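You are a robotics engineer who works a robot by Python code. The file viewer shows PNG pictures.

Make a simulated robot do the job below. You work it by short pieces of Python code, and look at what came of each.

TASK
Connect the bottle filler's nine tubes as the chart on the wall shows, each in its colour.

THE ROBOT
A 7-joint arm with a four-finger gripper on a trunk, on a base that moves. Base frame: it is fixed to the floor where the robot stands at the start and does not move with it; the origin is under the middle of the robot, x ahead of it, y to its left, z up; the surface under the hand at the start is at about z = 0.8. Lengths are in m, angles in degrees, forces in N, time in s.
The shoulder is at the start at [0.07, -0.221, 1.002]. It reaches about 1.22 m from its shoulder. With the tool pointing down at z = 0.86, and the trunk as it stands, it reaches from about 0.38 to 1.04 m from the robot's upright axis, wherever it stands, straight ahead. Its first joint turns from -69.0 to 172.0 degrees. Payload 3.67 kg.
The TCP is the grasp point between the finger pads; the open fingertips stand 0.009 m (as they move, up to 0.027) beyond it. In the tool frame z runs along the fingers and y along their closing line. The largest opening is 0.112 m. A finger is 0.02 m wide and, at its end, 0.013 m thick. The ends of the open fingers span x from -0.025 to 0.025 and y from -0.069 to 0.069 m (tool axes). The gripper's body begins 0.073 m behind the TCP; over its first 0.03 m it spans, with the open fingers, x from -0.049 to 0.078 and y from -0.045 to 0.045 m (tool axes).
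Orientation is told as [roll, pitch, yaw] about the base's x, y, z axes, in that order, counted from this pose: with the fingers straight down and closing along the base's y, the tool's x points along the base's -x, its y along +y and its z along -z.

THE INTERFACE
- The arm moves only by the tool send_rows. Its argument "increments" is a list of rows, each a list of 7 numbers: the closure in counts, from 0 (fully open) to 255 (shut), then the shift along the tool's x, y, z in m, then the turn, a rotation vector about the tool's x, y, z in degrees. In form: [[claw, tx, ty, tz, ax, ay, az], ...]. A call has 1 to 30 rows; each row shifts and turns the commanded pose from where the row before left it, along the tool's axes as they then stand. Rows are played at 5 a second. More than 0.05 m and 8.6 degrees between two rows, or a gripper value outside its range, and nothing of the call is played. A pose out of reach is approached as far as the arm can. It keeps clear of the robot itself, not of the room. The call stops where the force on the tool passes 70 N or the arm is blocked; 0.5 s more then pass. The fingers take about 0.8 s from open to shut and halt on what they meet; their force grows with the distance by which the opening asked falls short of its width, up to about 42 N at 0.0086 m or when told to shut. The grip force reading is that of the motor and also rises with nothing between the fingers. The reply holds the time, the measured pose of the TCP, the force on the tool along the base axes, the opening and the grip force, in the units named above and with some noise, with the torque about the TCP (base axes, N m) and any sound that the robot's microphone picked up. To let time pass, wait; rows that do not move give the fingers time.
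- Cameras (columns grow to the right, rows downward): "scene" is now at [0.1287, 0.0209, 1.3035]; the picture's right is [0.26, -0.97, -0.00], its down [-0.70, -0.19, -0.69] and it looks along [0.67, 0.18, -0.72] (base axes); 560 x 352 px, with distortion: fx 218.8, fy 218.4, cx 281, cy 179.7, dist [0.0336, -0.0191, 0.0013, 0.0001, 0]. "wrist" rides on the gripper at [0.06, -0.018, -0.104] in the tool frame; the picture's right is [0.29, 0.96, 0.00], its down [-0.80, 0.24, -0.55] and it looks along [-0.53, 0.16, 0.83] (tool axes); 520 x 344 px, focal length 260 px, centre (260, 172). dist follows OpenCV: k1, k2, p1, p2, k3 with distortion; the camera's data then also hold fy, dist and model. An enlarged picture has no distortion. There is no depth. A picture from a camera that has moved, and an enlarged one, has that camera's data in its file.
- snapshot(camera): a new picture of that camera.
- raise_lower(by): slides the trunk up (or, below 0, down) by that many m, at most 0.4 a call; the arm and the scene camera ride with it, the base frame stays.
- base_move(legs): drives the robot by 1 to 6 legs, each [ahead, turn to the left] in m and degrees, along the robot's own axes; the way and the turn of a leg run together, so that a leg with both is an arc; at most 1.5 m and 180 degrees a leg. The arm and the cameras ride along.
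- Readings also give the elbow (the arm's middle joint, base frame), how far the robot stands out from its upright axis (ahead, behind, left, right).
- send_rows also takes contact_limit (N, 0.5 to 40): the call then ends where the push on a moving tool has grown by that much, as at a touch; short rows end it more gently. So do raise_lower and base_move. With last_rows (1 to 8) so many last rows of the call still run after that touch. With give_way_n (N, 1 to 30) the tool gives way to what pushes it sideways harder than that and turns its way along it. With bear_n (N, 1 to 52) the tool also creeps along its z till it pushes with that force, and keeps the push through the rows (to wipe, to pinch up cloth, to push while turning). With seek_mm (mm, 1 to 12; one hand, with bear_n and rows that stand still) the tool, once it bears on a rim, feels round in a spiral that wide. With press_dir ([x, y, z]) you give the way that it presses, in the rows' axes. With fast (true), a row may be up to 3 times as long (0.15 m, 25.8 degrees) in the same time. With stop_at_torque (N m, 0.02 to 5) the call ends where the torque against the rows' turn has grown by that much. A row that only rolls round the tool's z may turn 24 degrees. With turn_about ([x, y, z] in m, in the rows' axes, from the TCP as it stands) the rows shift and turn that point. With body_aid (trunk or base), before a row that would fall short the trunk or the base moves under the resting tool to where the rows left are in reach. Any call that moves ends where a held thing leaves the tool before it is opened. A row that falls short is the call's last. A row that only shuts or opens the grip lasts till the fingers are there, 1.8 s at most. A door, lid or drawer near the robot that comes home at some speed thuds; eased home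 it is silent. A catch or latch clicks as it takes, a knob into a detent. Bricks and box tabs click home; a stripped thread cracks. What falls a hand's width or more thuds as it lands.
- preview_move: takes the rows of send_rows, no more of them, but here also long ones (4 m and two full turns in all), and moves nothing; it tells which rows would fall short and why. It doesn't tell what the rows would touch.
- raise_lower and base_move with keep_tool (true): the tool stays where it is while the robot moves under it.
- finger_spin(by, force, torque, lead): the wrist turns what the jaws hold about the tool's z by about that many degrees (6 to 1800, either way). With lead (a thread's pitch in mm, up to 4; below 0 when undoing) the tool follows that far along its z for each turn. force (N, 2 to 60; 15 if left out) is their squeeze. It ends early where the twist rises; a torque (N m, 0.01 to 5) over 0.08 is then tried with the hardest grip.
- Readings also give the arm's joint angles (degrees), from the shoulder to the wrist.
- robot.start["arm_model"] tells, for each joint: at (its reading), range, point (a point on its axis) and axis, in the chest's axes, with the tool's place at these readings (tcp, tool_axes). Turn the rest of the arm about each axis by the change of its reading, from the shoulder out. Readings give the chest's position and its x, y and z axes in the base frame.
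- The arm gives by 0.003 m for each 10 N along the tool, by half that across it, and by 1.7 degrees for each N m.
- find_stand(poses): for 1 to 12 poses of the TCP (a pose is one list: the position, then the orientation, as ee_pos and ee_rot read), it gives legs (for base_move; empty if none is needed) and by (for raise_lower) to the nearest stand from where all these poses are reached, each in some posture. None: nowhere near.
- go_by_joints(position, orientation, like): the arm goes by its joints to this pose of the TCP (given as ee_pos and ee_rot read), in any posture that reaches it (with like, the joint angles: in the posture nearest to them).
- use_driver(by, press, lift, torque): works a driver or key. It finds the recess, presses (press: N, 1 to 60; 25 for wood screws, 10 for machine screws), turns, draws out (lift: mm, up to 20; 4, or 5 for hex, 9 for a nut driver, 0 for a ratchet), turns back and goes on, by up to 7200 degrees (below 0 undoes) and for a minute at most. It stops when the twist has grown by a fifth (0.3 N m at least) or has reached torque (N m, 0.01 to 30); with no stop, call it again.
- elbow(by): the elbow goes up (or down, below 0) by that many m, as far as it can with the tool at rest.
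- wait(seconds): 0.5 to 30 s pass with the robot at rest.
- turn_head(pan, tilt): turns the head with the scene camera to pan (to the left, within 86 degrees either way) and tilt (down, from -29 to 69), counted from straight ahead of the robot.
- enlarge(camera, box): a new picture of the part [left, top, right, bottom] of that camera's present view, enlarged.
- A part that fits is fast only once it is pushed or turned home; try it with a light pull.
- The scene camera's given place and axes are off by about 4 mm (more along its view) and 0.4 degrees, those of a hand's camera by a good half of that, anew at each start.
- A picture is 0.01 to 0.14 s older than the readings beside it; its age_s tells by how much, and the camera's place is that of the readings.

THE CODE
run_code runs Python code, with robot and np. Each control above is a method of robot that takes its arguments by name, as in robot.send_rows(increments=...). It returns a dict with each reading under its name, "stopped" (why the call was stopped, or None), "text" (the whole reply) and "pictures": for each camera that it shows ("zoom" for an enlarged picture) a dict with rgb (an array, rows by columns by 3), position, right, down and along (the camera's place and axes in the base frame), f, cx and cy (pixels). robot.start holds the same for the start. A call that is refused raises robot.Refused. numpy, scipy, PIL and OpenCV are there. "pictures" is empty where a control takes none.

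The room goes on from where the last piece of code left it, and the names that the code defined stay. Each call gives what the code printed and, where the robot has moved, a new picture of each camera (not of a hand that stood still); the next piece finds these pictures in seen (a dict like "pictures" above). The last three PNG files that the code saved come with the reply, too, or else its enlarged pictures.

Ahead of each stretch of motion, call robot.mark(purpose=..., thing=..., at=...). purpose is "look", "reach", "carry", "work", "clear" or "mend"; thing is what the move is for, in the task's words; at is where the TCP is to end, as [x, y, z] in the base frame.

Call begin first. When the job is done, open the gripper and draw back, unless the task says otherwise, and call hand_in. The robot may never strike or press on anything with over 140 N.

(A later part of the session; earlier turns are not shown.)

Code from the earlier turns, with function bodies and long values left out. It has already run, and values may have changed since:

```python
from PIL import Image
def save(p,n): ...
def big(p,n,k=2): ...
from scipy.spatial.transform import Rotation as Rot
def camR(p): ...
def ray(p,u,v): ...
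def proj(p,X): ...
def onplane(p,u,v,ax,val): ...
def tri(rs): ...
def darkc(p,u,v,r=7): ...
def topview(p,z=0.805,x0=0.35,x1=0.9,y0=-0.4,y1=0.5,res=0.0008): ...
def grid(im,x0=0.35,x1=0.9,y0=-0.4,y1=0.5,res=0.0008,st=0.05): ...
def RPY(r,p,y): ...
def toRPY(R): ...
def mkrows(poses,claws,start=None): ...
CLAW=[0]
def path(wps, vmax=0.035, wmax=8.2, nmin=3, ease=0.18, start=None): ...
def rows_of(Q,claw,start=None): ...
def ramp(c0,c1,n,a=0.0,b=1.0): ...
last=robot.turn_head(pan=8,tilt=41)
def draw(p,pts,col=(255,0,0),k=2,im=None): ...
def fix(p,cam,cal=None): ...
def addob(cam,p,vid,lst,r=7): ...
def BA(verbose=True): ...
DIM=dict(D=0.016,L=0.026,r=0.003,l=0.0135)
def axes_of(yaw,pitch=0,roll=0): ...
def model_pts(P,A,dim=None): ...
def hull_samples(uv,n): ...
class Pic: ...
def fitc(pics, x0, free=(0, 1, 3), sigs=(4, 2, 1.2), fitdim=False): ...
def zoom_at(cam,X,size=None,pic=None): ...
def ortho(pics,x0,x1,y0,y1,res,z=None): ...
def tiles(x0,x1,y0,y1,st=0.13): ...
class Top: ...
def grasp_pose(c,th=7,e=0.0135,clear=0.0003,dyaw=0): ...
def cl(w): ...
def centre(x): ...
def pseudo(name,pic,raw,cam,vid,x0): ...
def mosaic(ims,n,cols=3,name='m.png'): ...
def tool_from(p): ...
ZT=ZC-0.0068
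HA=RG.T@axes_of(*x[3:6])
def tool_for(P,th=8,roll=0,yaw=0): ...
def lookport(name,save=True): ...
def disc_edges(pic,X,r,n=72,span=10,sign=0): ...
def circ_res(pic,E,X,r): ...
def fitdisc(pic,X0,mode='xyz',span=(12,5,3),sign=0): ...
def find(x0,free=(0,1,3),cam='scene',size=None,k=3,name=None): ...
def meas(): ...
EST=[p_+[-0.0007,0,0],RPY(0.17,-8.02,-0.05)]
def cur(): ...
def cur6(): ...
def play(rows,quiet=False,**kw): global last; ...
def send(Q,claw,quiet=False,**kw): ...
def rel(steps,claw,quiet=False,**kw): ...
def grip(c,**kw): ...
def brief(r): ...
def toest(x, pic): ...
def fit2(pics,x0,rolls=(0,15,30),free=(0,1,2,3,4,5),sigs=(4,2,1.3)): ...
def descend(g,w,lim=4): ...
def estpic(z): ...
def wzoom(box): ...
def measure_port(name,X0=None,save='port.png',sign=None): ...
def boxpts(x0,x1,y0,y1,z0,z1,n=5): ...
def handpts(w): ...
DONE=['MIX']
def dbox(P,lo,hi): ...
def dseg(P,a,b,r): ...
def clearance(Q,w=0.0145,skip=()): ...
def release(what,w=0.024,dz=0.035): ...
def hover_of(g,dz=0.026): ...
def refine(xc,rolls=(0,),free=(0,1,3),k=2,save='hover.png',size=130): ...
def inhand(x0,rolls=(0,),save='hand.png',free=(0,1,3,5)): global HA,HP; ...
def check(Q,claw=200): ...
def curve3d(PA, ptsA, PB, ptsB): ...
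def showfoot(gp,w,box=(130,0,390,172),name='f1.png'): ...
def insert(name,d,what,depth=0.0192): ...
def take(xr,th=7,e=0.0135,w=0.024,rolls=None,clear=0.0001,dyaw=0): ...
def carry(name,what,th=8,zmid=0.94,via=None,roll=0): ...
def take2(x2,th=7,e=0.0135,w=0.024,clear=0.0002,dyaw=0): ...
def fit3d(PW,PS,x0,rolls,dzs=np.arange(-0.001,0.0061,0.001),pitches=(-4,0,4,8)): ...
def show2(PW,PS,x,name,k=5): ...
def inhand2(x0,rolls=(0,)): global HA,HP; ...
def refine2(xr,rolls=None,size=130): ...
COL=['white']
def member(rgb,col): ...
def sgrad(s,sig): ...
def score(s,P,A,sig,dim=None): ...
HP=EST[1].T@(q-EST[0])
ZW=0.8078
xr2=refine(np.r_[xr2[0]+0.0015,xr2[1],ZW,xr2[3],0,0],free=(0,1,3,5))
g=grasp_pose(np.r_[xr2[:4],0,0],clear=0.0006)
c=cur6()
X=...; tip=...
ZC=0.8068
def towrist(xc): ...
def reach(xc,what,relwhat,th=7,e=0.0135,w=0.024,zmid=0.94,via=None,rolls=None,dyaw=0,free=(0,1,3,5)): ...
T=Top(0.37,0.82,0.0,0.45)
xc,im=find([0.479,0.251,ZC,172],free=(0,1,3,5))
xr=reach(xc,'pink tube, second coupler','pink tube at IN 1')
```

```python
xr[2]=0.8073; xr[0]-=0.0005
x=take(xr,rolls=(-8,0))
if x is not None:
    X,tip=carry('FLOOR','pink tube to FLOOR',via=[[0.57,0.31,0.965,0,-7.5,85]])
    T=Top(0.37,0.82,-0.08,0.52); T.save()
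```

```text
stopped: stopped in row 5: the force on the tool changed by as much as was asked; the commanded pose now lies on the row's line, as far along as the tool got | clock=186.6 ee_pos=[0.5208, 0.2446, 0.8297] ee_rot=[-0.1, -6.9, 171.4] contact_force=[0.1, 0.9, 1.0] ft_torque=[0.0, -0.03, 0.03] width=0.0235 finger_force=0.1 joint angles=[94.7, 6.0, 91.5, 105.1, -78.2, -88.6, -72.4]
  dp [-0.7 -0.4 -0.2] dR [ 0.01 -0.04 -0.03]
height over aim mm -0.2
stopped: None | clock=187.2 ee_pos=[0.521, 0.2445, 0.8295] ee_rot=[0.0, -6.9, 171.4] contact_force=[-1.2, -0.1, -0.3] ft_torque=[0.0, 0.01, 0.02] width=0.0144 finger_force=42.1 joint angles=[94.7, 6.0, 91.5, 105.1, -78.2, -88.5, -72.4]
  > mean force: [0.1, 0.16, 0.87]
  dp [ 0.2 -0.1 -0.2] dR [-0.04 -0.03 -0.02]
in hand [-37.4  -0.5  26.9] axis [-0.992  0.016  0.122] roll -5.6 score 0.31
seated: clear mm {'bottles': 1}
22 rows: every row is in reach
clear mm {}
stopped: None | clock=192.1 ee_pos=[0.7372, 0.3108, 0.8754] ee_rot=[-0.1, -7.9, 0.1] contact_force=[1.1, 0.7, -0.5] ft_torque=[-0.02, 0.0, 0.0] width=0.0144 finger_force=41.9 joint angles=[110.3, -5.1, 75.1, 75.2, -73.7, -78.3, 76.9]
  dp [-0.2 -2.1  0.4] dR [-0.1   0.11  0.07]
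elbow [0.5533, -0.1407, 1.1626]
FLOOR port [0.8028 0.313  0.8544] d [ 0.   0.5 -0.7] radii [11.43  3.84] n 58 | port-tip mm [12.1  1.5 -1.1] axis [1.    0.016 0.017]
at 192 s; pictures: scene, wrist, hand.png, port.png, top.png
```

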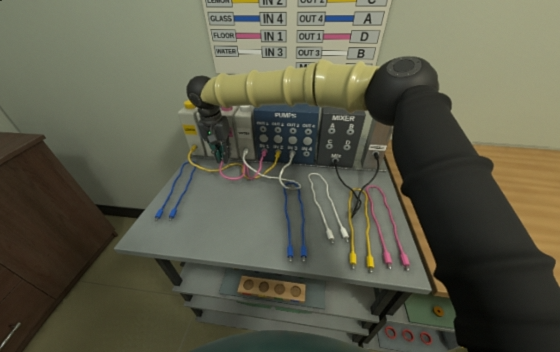

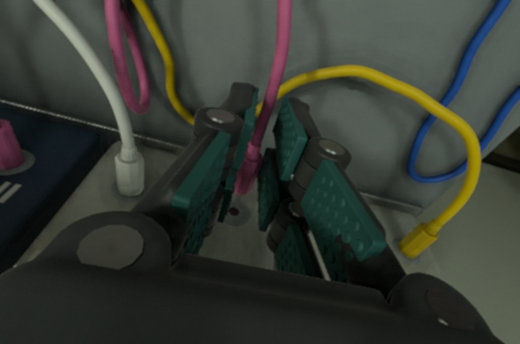

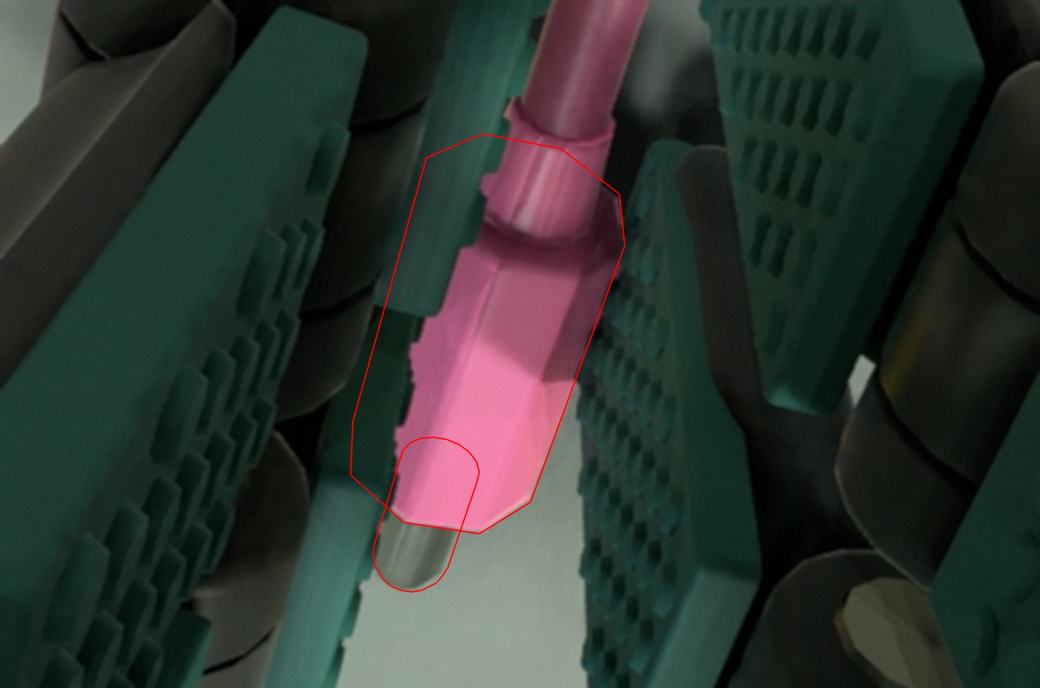

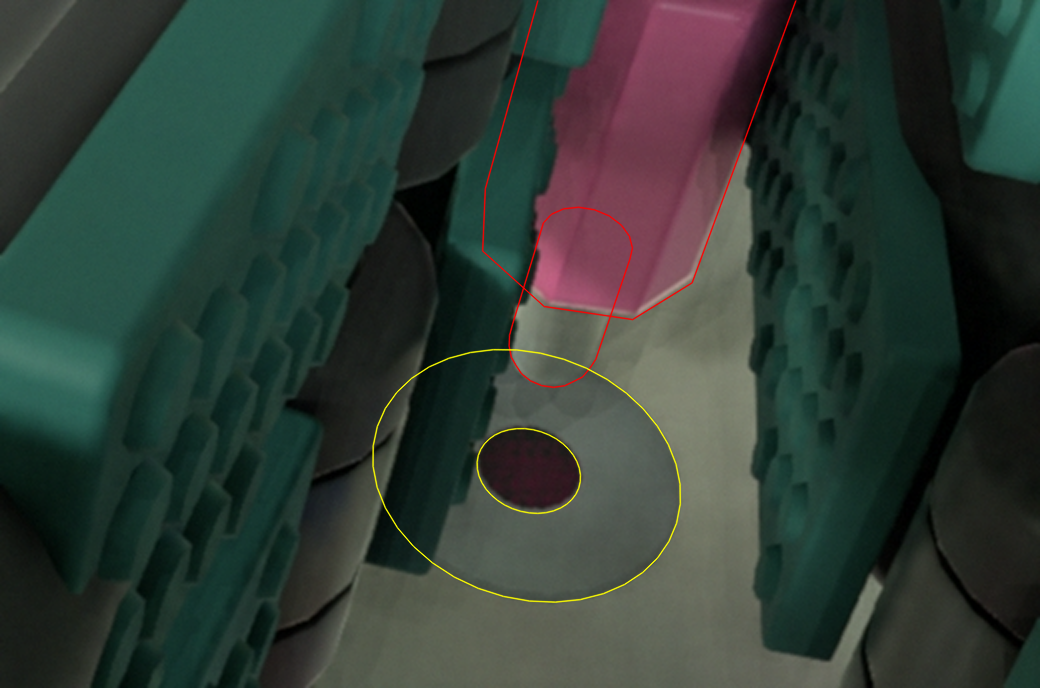

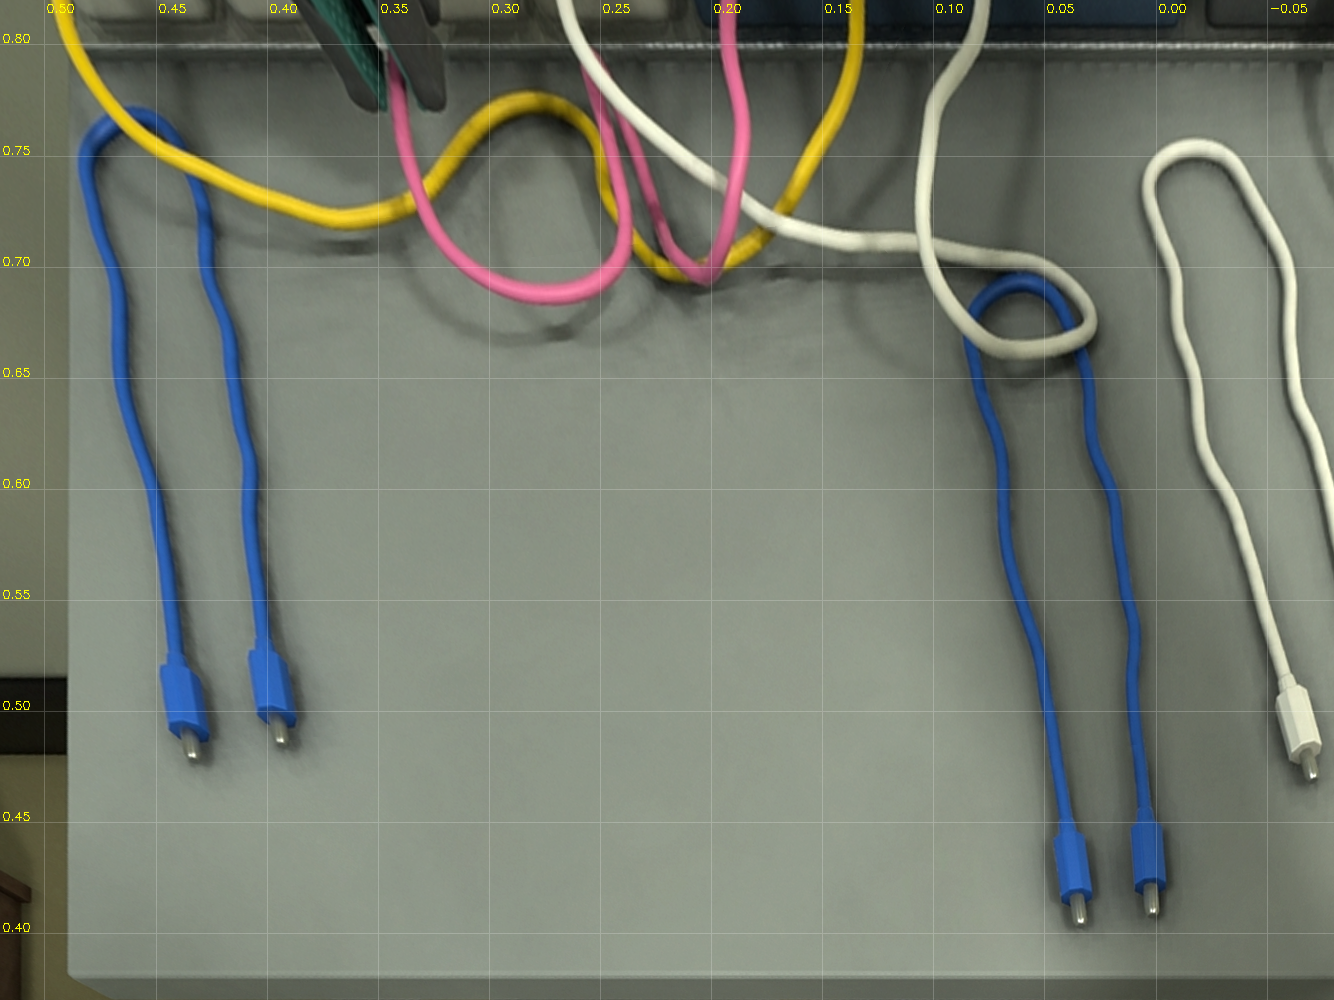

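```python
def insert(name,d,what,depth=0.0192,dth=0):
    d=np.array(d,float); c0=EST[0].copy(); R=EST[1].copy(); tipt=HP+HA[:,0]*0.013; tip=c0+R@tipt
    a=d[0]-0.003
    steps=[[a*0.45,d[1]*0.7,d[2]*0.7],[a*0.55,d[1]*0.3,d[2]*0.3]]+[[0.002,0,0]]*2
    rest=depth-0.001; n=7
    steps+=[[rest/n*1.08,0,0]]*(n-1)+[[rest/n*0.52,0,0]]
    poses=[]
    for i,s in enumerate(np.cumsum(steps,0)):
        Ri=Rot.from_euler('y',-dth*min(1,(i+1)/2),degrees=True).as_matrix()@R; poses.append((tip+s-Ri@tipt,Ri))
    rows=mkrows(poses,[255]*len(poses))
    t=robot.preview_move(increments=rows)['text']
    if 'every row' not in t: print(t); return False
    robot.mark(purpose='work',thing=what,at=list(map(float,c0+d+[0.013,0,0])))
    r=play(rows,contact_limit=26)
    snap='snap' in r['text']; F=-r['contact_force'][0]
    print('snap',snap,'push',F,'went',((meas()[0]-c0)*1e3).round(1))
    if not snap: return False
    back=max(F,0)/3200+0.0023
    r=rel([[-back*0.6,0,0],[-back*0.4,0,0],[0,0,0],[0,0,0]],255)
    print('after pull: went',((meas()[0]-c0)*1e3).round(1),'expected',round((d[0]+0.0135)*1e3,1))
    DONE.append(name); return True
ok=insert('FLOOR',X-tip+[0,0,0.0003],'pink tube into FLOOR',dth=1.0)
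COL[0]='blue'
b1,im1=find([0.487,0.434,ZC,190],free=(0,1,3,5)); b2,im2=find([0.494,0.394,ZC,190],free=(0,1,3,5)); mosaic([im1,im2],0,2)
```

```text
stopped: None | clock=194.5 ee_pos=[0.7618, 0.3138, 0.8761] ee_rot=[-0.4, -8.0, -0.4] contact_force=[-21.9, -8.0, 2.5] ft_torque=[-0.19, 0.47, -0.37] width=0.0144 finger_force=42.1 joint angles=[109.2, -6.5, 74.8, 70.5, -73.8, -79.1, 74.3]
  > heard: snap
  dp [-6.   0.6  1. ] dR [-0.39  0.99 -0.47]
snap True push 21.9 went [25.   2.1 -0.8]
stopped: None | clock=195.4 ee_pos=[0.7611, 0.3135, 0.876] ee_rot=[-0.1, -8.9, -0.2] contact_force=[6.3, -1.1, 0.5] ft_torque=[-0.08, -0.1, -0.04] width=0.0144 finger_force=41.2 joint angles=[109.7, -6.1, 74.4, 71.9, -74.4, -77.9, 74.9]
  > mean force: [4.44, -1.15, 1.64]
  dp [2.1 1.1 0.7] dR [-0.1   0.08 -0.17]
after pull: went [23.9  2.6 -1.1] expected 25.6
 [  0.4882   0.4323   0.8068 189.2499   0.      -2.8589] 0.47
 [  0.4949   0.3932   0.8068 189.288    0.      -3.7785] 0.46
at 195 s; pictures: scene, wrist, m.png
```

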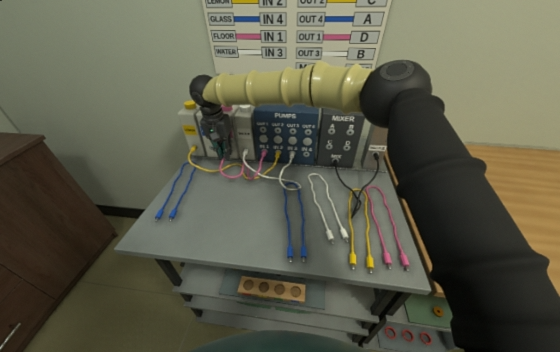

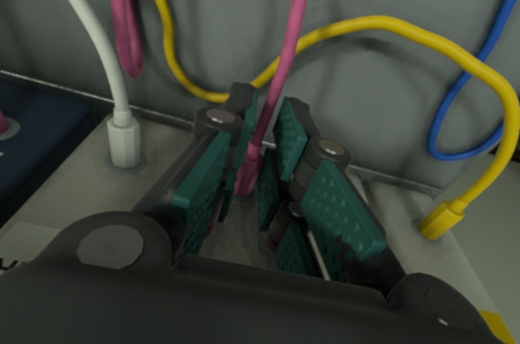

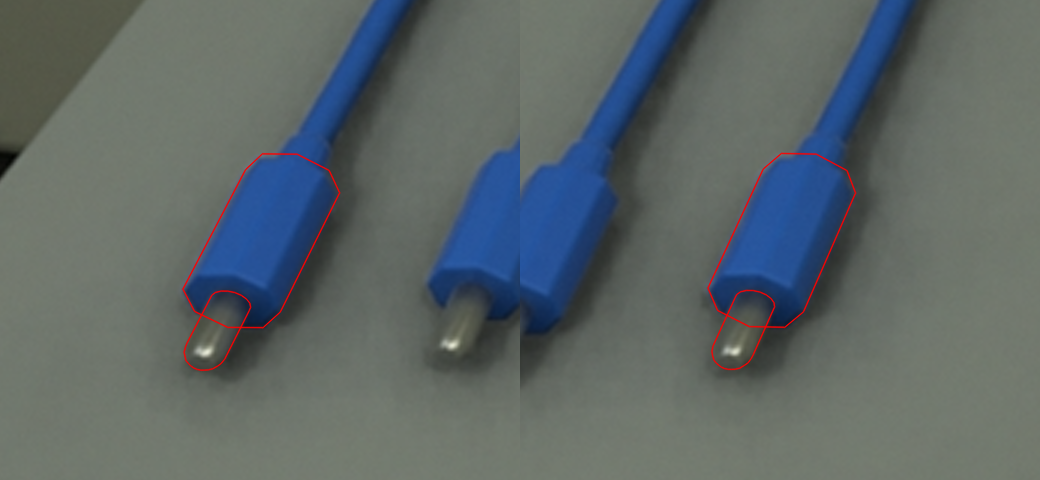

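```python
xr=reach(b1,'blue tube, first coupler','pink tube at FLOOR',zmid=0.95)
```

```text
25 rows: every row is in reach
clear mm {}
stopped: None | clock=202.3 ee_pos=[0.5293, 0.4388, 0.8574] ee_rot=[0.0, -7.0, -170.5] contact_force=[0.1, -1.0, 0.7] ft_torque=[0.03, 0.0, -0.01] width=0.0237 finger_force=0.1 joint angles=[97.4, -16.6, 91.7, 77.3, -76.0, -91.8, -95.2]
  dp [0.4 0.1 1.3] dR [-0.04  0.03  0.29]
elbow [0.5543, -0.0375, 1.0623]
wrist fit [  0.4894   0.4347   0.8078 189.5656   0.     -45.8337] 0.47 d mm [1.2 2.4 0. ] dyaw 0.3
at 202 s; pictures: scene, wrist, hover.png
```

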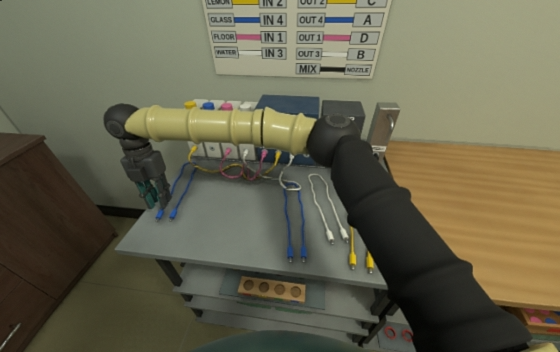

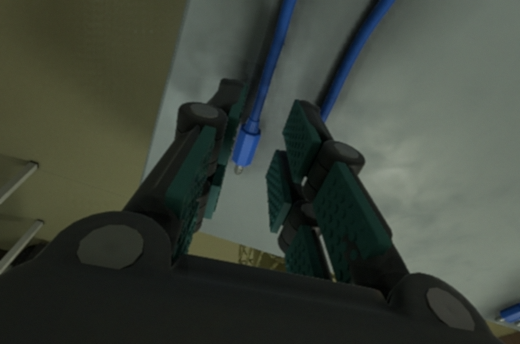

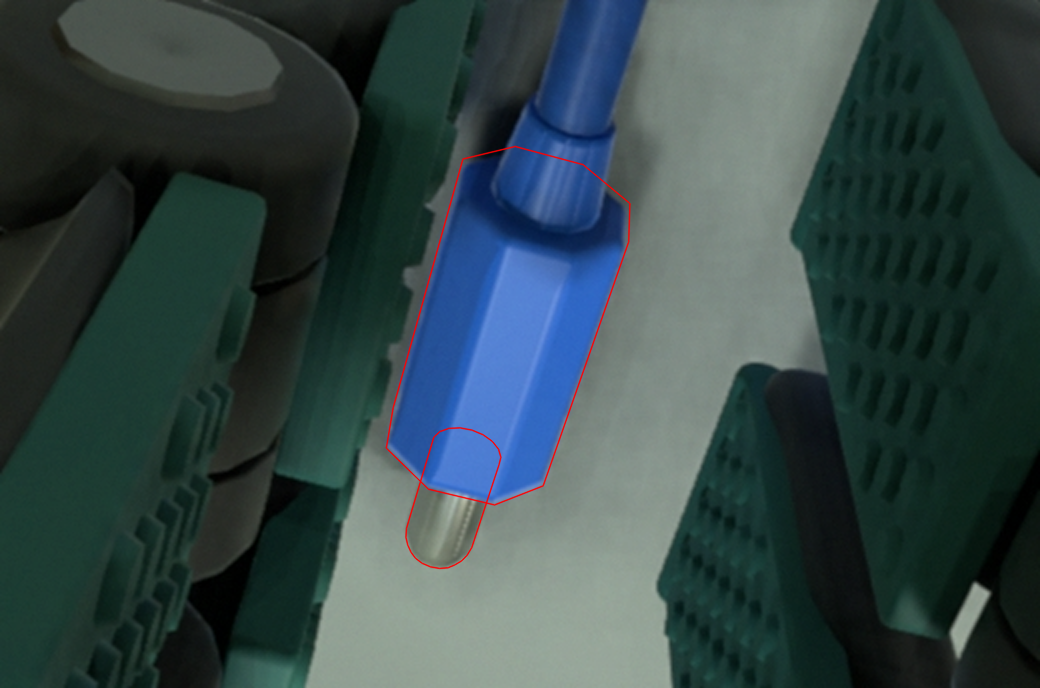

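```python
xr[5]=0; xr[2]=0.8074; xr[0]-=0.0003
x=take(xr,e=0.014)
if x is not None:
    X,tip=carry('IN4','blue tube to IN 4',via=[[0.50,0.32,0.92,0,-7,140],[0.57,0.09,0.93,0,-7.5,62]])
    T=Top(0.37,0.82,-0.08,0.52); T.save()
```

```text
stopped: None | clock=204.1 ee_pos=[0.5305, 0.4409, 0.83] ee_rot=[0.0, -7.0, -170.6] contact_force=[-1.4, 0.4, 1.7] ft_torque=[-0.06, -0.04, -0.02] width=0.0237 finger_force=0.0 joint angles=[96.3, -16.9, 90.2, 77.1, -76.8, -90.4, -95.5]
  dp [-0.  -0.7 -0. ] dR [-0.02  0.   -0.15]
height over aim mm -0.0
stopped: None | clock=204.8 ee_pos=[0.5317, 0.4413, 0.8297] ee_rot=[0.0, -6.9, -170.6] contact_force=[-0.2, -0.6, 0.7] ft_torque=[0.02, -0.01, 0.02] width=0.0139 finger_force=41.4 joint angles=[96.3, -16.8, 90.1, 77.1, -76.8, -90.3, -95.5]
  > mean force: [-0.09, -0.12, 1.6]
  dp [ 0.7 -0.1 -0.4] dR [-0.02 -0.08 -0.11]
in hand [-39.3  -0.2  27. ] axis [-0.992  0.015  0.122] roll -0.0 score 0.29
seated: clear mm {'pump/mixer': 4, 'knobs': 9}
24 rows: every row is in reach
clear mm {}
stopped: None | clock=210.1 ee_pos=[0.7338, 0.0191, 0.875] ee_rot=[-0.1, -7.8, 0.1] contact_force=[-0.9, 0.6, 0.4] ft_torque=[0.03, 0.01, -0.03] width=0.0139 finger_force=41.8 joint angles=[111.7, 26.2, 73.2, 102.3, -79.9, -77.4, 73.1]
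  dp [-0.3 -0.1 -1.2] dR [-0.09  0.17  0.01]
elbow [0.5239, -0.4224, 1.1712]
IN4 port [0.8025 0.0185 0.8548] d [ 0.  -0.2 -0.4] radii [11.42  3.85] n 56 | port-tip mm [12.2 -0.3  0.2] axis [1.    0.016 0.017]
at 211 s; pictures: scene, wrist, hand.png, port.png, top.png
```

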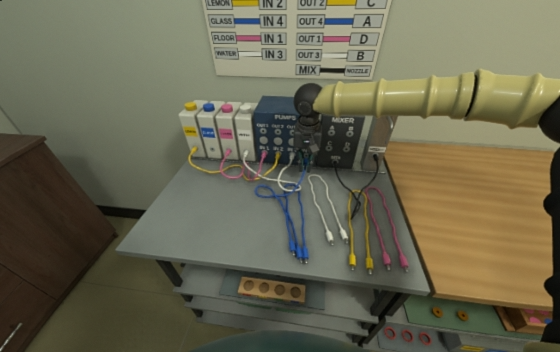

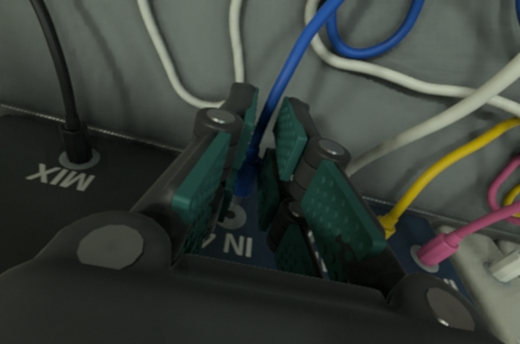

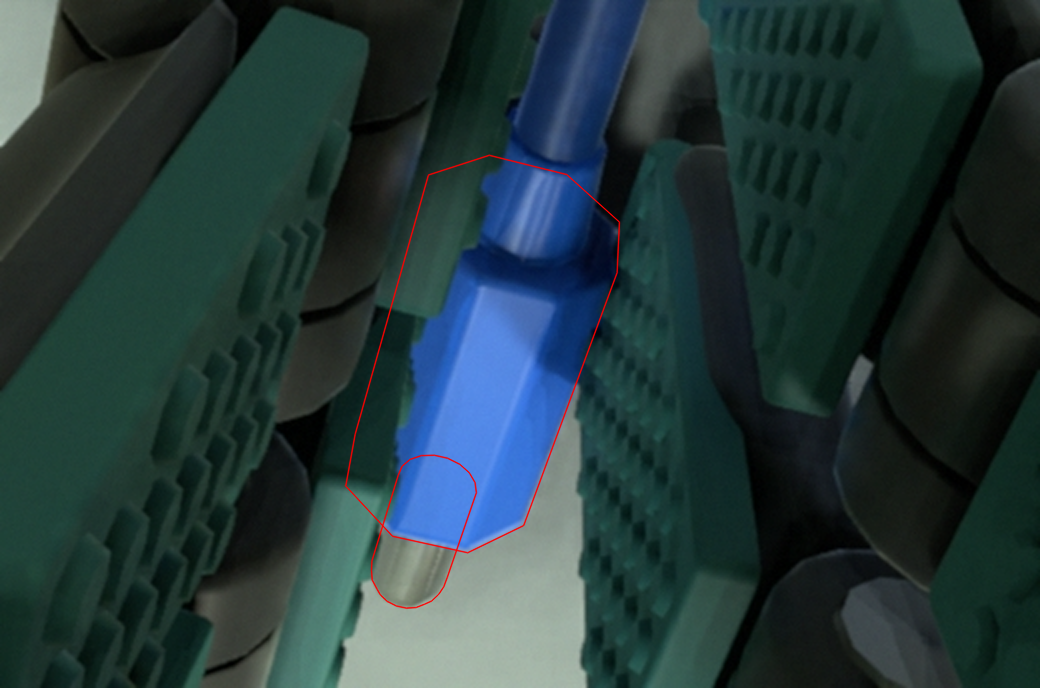

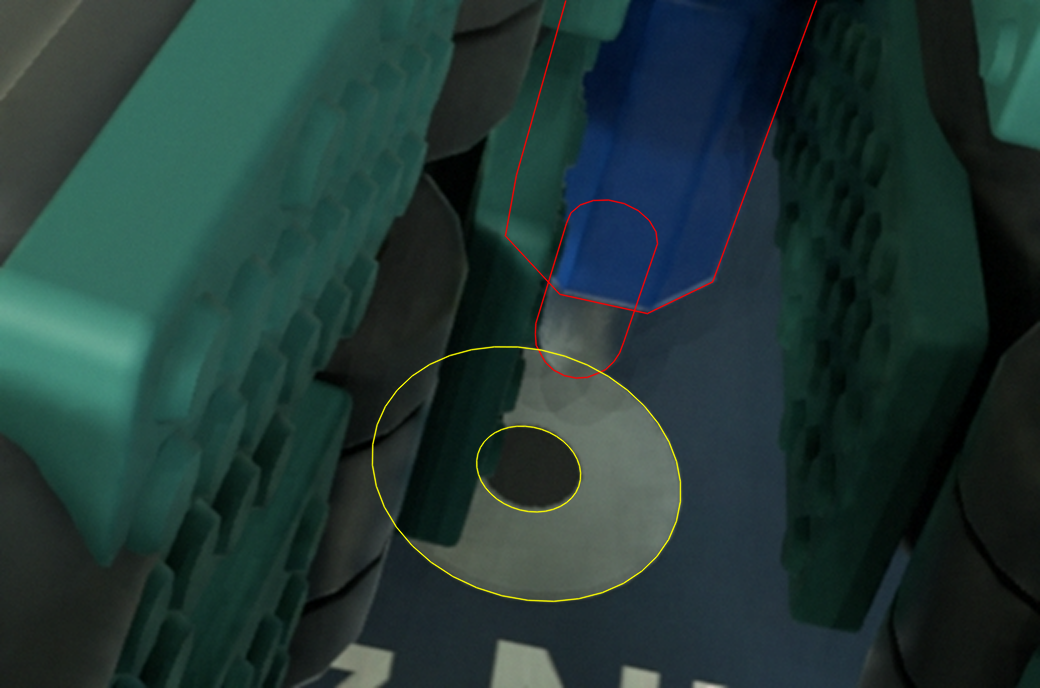

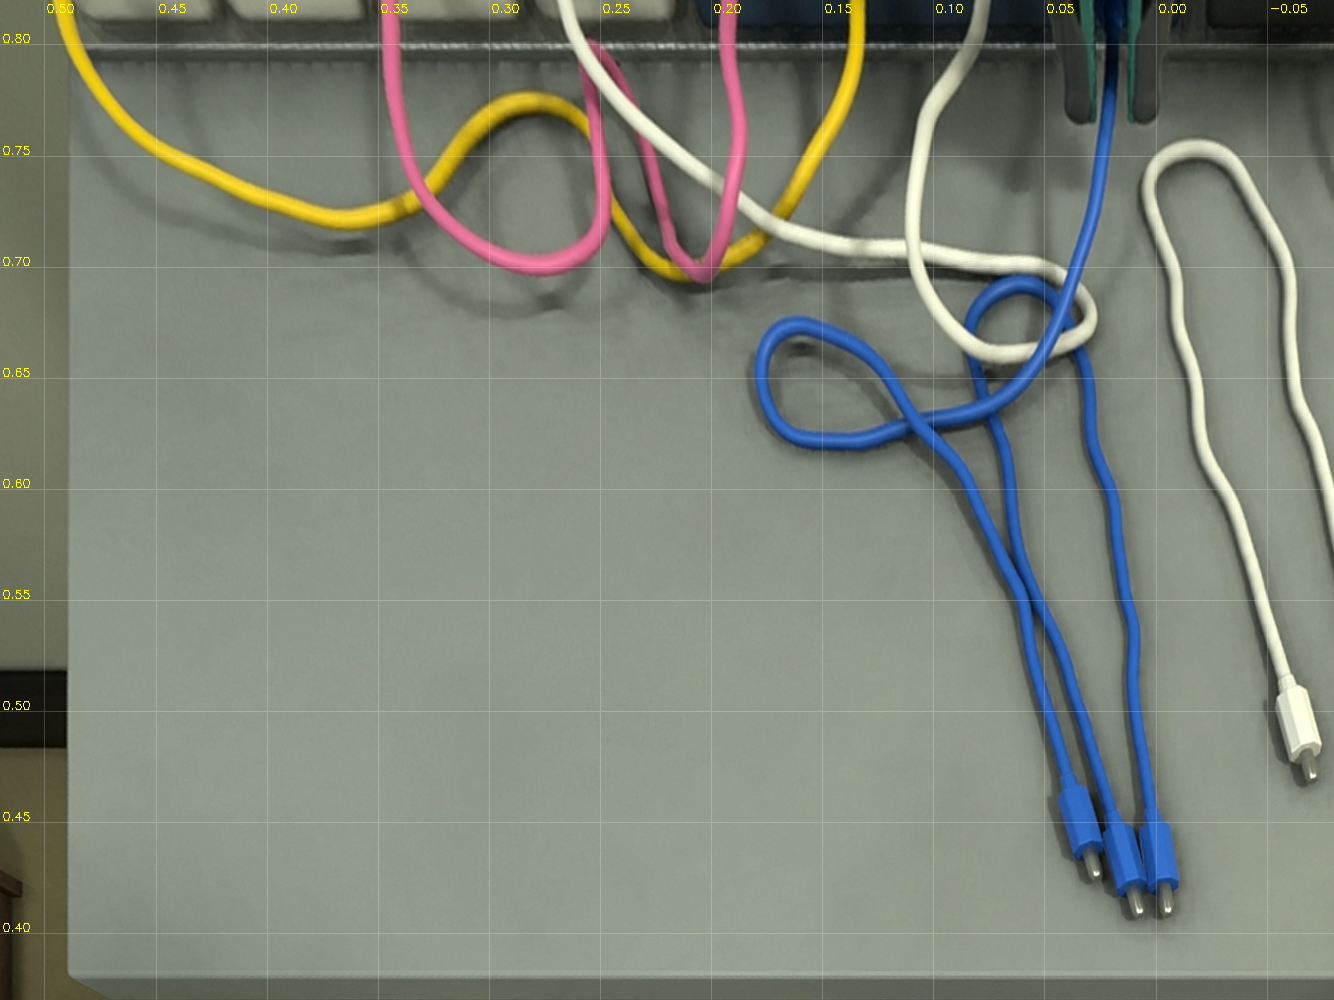

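```python
ok=insert('IN4',X-tip,'blue tube into IN 4',depth=0.0186)
T=Top(0.39,0.70,-0.10,0.22,st=0.02); T.save()
z=zoom_at('scene',[0.47,0.03,0.81]); big(z,'f1.png',2.5)
```

```text
stopped: None | clock=213.4 ee_pos=[0.76, 0.0198, 0.8766] ee_rot=[-0.2, -7.2, 0.0] contact_force=[-17.9, -2.7, 2.0] ft_torque=[-0.06, 0.31, -0.18] width=0.0139 finger_force=41.8 joint angles=[110.9, 24.9, 73.2, 97.9, -79.1, -77.9, 70.1]
  > heard: snap
  dp [-5.   0.8  0.7] dR [-0.21  0.7  -0.14]
snap True push 17.9 went [25.8  0.5  0.9]
stopped: None | clock=214.3 ee_pos=[0.76, 0.0188, 0.8758] ee_rot=[-0.1, -8.2, 0.1] contact_force=[7.6, 0.5, 1.0] ft_torque=[0.02, -0.08, -0.01] width=0.0139 finger_force=41.8 joint angles=[111.3, 25.3, 72.9, 98.8, -79.7, -77.2, 70.6]
  > mean force: [7.62, -0.51, 0.2]
  dp [ 2.6  0.9 -0.4] dR [-0.05 -0.24 -0.01]
after pull: went [25.5  0.6 -0.3] expected 25.7
at 214 s; pictures: scene, wrist, top.png, f1.png
```

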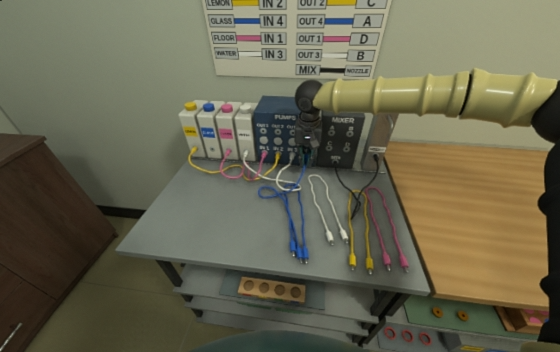

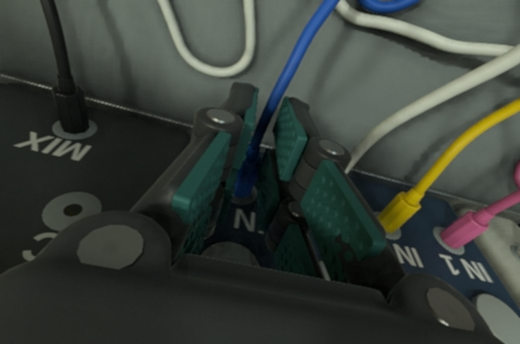

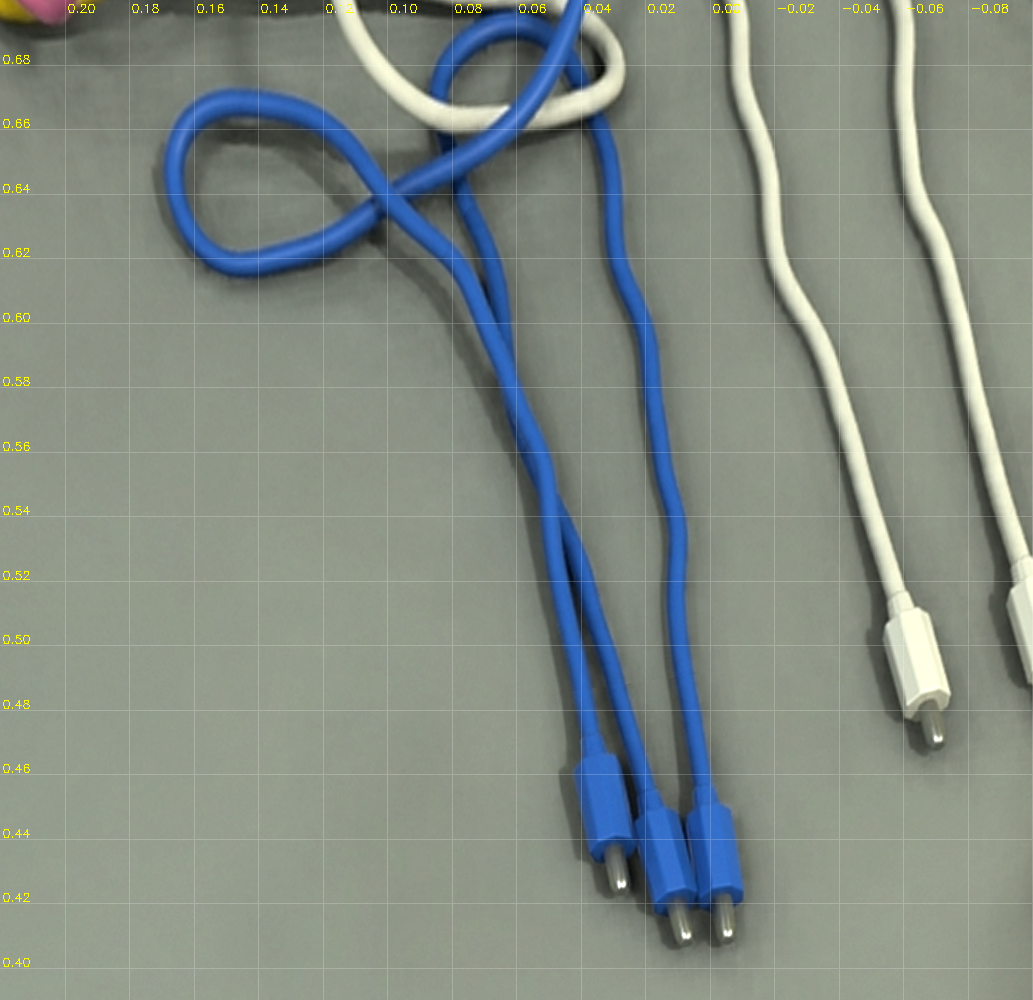

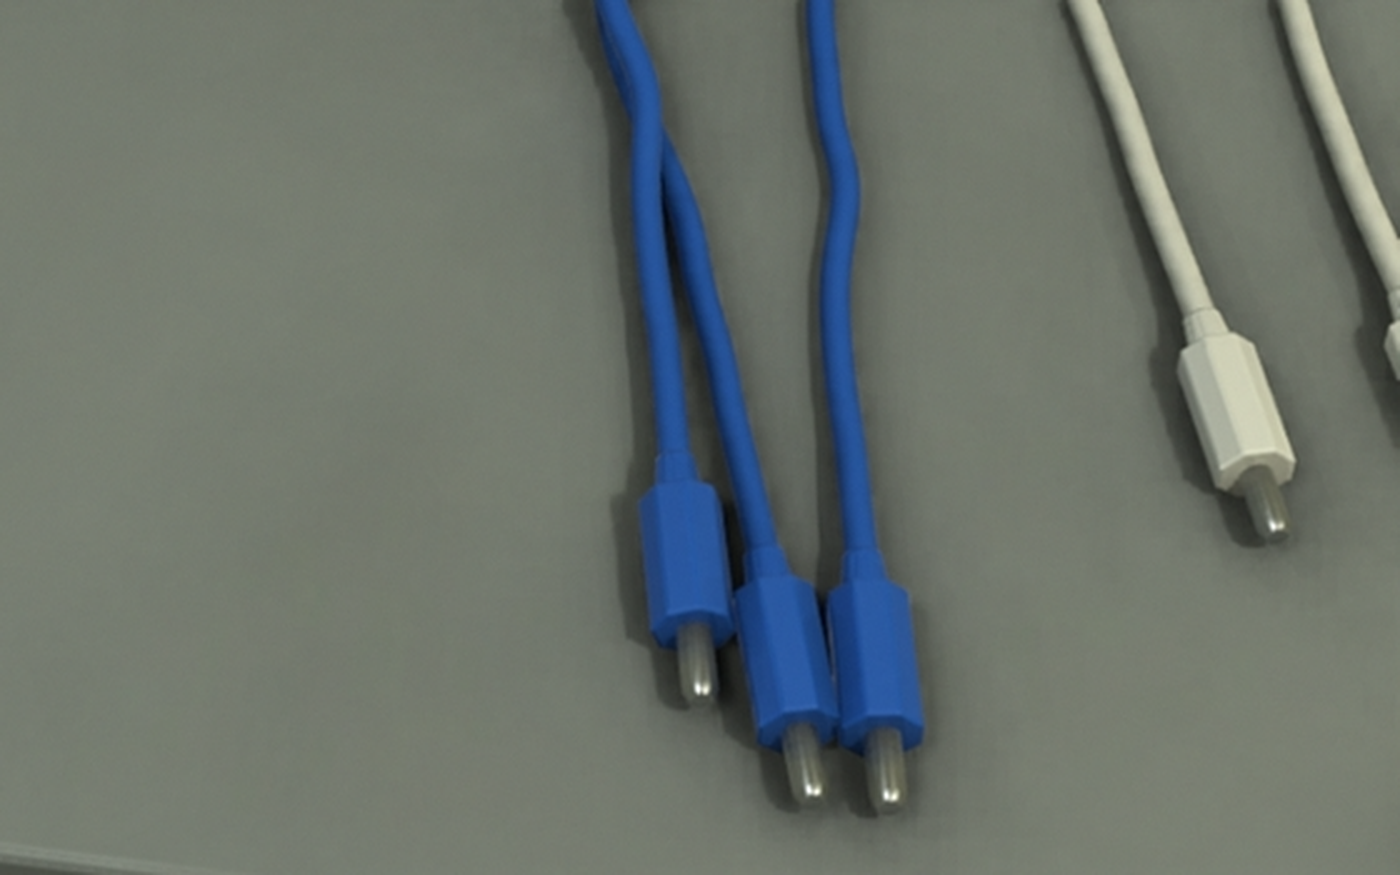

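```python
bB,im=find([0.436,0.031,ZC,189],free=(0,1,3,5))
bB[4:]=0
xr=reach(bB,'blue tube, second coupler','blue tube at IN 4',th=0,e=0.045,w=0.011,free=(0,1,3,4,5))
gp=grasp_pose(np.r_[xr[:4],0,0],th=0,e=0.045,clear=0.0065); PW=showfoot(gp,0.011,box=(150,40,370,186))
```

```text
[  0.4346   0.0299   0.8068 190.703    0.      23.0052] 0.42
25 rows: every row is in reach
clear mm {}
stopped: None | clock=221.2 ee_pos=[0.5022, 0.0429, 0.852] ee_rot=[-0.1, 0.1, -169.2] contact_force=[-0.1, 0.2, 0.5] ft_torque=[0.01, 0.01, 0.04] width=0.0108 finger_force=0.0 joint angles=[100.0, 28.4, 89.8, 127.2, -80.3, -88.2, -92.2]
  dp [-0.9  0.7 -0.3] dR [ 0.12 -0.03  0.12]
elbow [0.5403, -0.4365, 1.082]
wrist fit [  0.4357   0.0301   0.8078 190.9247  -2.5568  16.0767] 0.24 d mm [1.1 0.2 0. ] dyaw 0.2
at 221 s; pictures: scene, wrist, hover.png, f1.png
```

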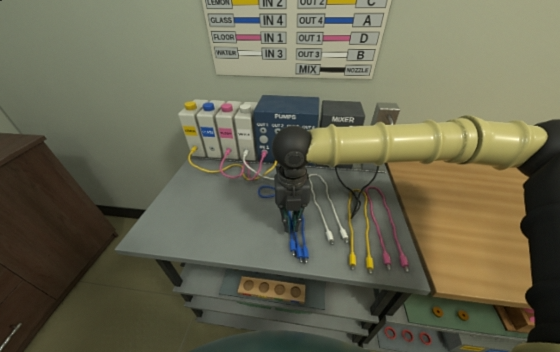

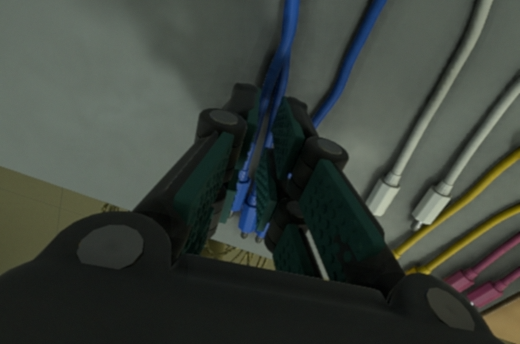

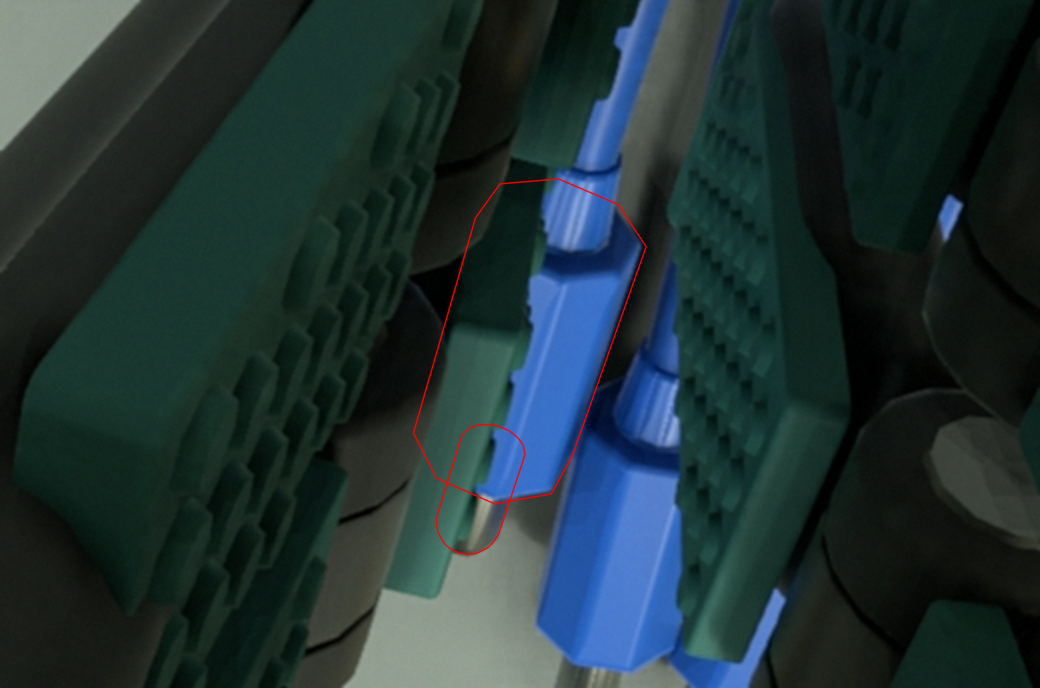

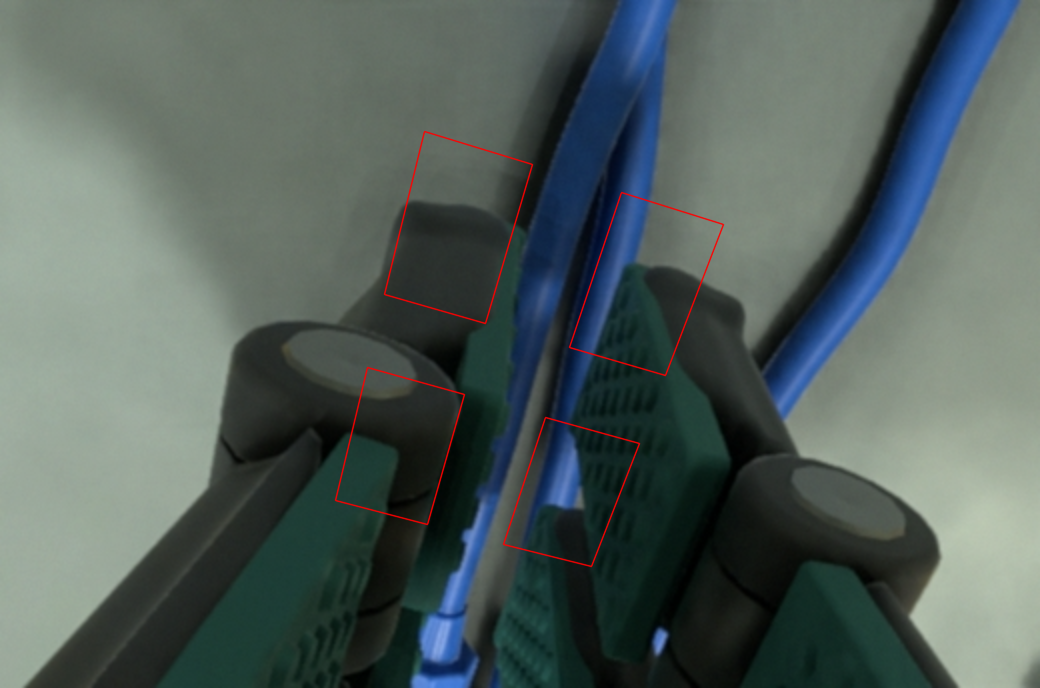

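```python
descend(gp,0.011,lim=3); print(meas()[0][2]-ZT-0.027)
grip(255)
if 0.003<last['width']<0.0075:
    c=cur6(); tg=np.array([0.517,0.118,c[2]+0.001,0,0,176])
    robot.mark(purpose='carry',thing='blue coupler, clear of the other blue tube',at=list(map(float,tg[:3])))
    send(path([c+[0.002,0.012,0.007,0,0,-2],tg+[-0.002,-0.015,0.006,0,0,3],tg],vmax=0.02),255)
    z=zoom_at('scene',[0.47,0.07,0.81],size=140); big(z,'f1.png',2)
```

```text
stopped: None | clock=222.6 ee_pos=[0.503, 0.0421, 0.8335] ee_rot=[-0.2, 0.0, -169.0] contact_force=[-0.1, -0.3, -1.0] ft_torque=[-0.01, -0.01, 0.01] width=0.0108 finger_force=0.0 joint angles=[99.2, 28.5, 88.2, 127.3, -82.0, -87.1, -92.5]
  dp [-1.3 -0.9  0.6] dR [ 0.15 -0.01  0.11]
0.007146480792143774
stopped: None | clock=223.2 ee_pos=[0.504, 0.0435, 0.8348] ee_rot=[-0.2, 0.0, -169.0] contact_force=[0.3, 0.1, -0.4] ft_torque=[-0.02, 0.02, 0.01] width=0.0002 finger_force=34.1 joint angles=[99.2, 28.4, 88.2, 127.2, -82.0, -87.1, -92.5]
  > mean force: [0.03, -0.01, 0.07]
  dp [0.3 0.6 1.1] dR [0.12 0.06 0.02]
at 223 s; pictures: scene, wrist
```

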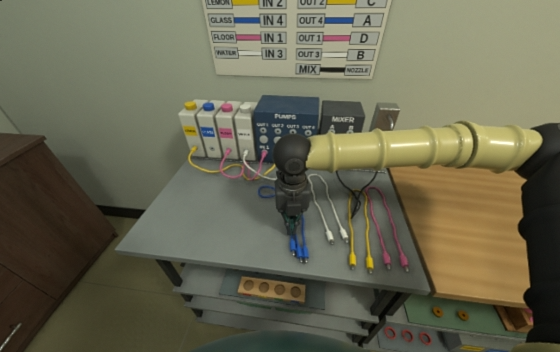

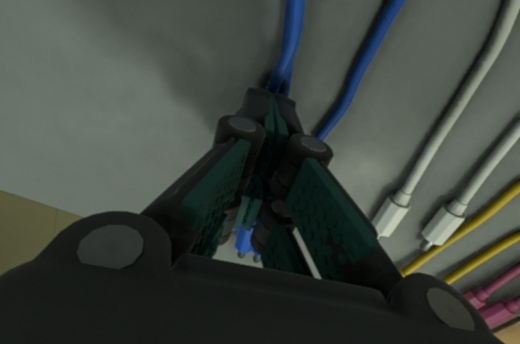

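```python
robot.mark(purpose='mend',thing='blue tube, missed pinch',at=list(map(float,cur()[0]+[0,0,-0.004])))
grip(cl(0.012),quiet=True)
rel([[0,0,-0.0012]]*5,cl(0.012),contact_limit=2.5); print('tip height',meas()[0][2]-ZT-0.027)
PW=showfoot(cur6(),0.012,box=(150,40,370,186))
z=zoom_at('scene',[0.47,0.04,0.81]); big(z,'f2.png',2)
```

```text
stopped: stopped in row 4: the force on the tool changed by as much as was asked; the commanded pose now lies on the row's line, as far along as the tool got | clock=225.0 ee_pos=[0.5043, 0.0435, 0.8325] ee_rot=[-0.3, -0.1, -169.0] contact_force=[-0.8, 0.2, 2.7] ft_torque=[0.01, 0.09, -0.03] width=0.012 finger_force=0.1 joint angles=[98.3, 28.4, 88.5, 127.2, -82.6, -87.4, -92.5]
  dp [ 0.7 -0.3  3.8] dR [0.14 0.13 0.04]
tip height 0.005578319072621209
at 225 s; pictures: scene, wrist, f1.png, f2.png
```

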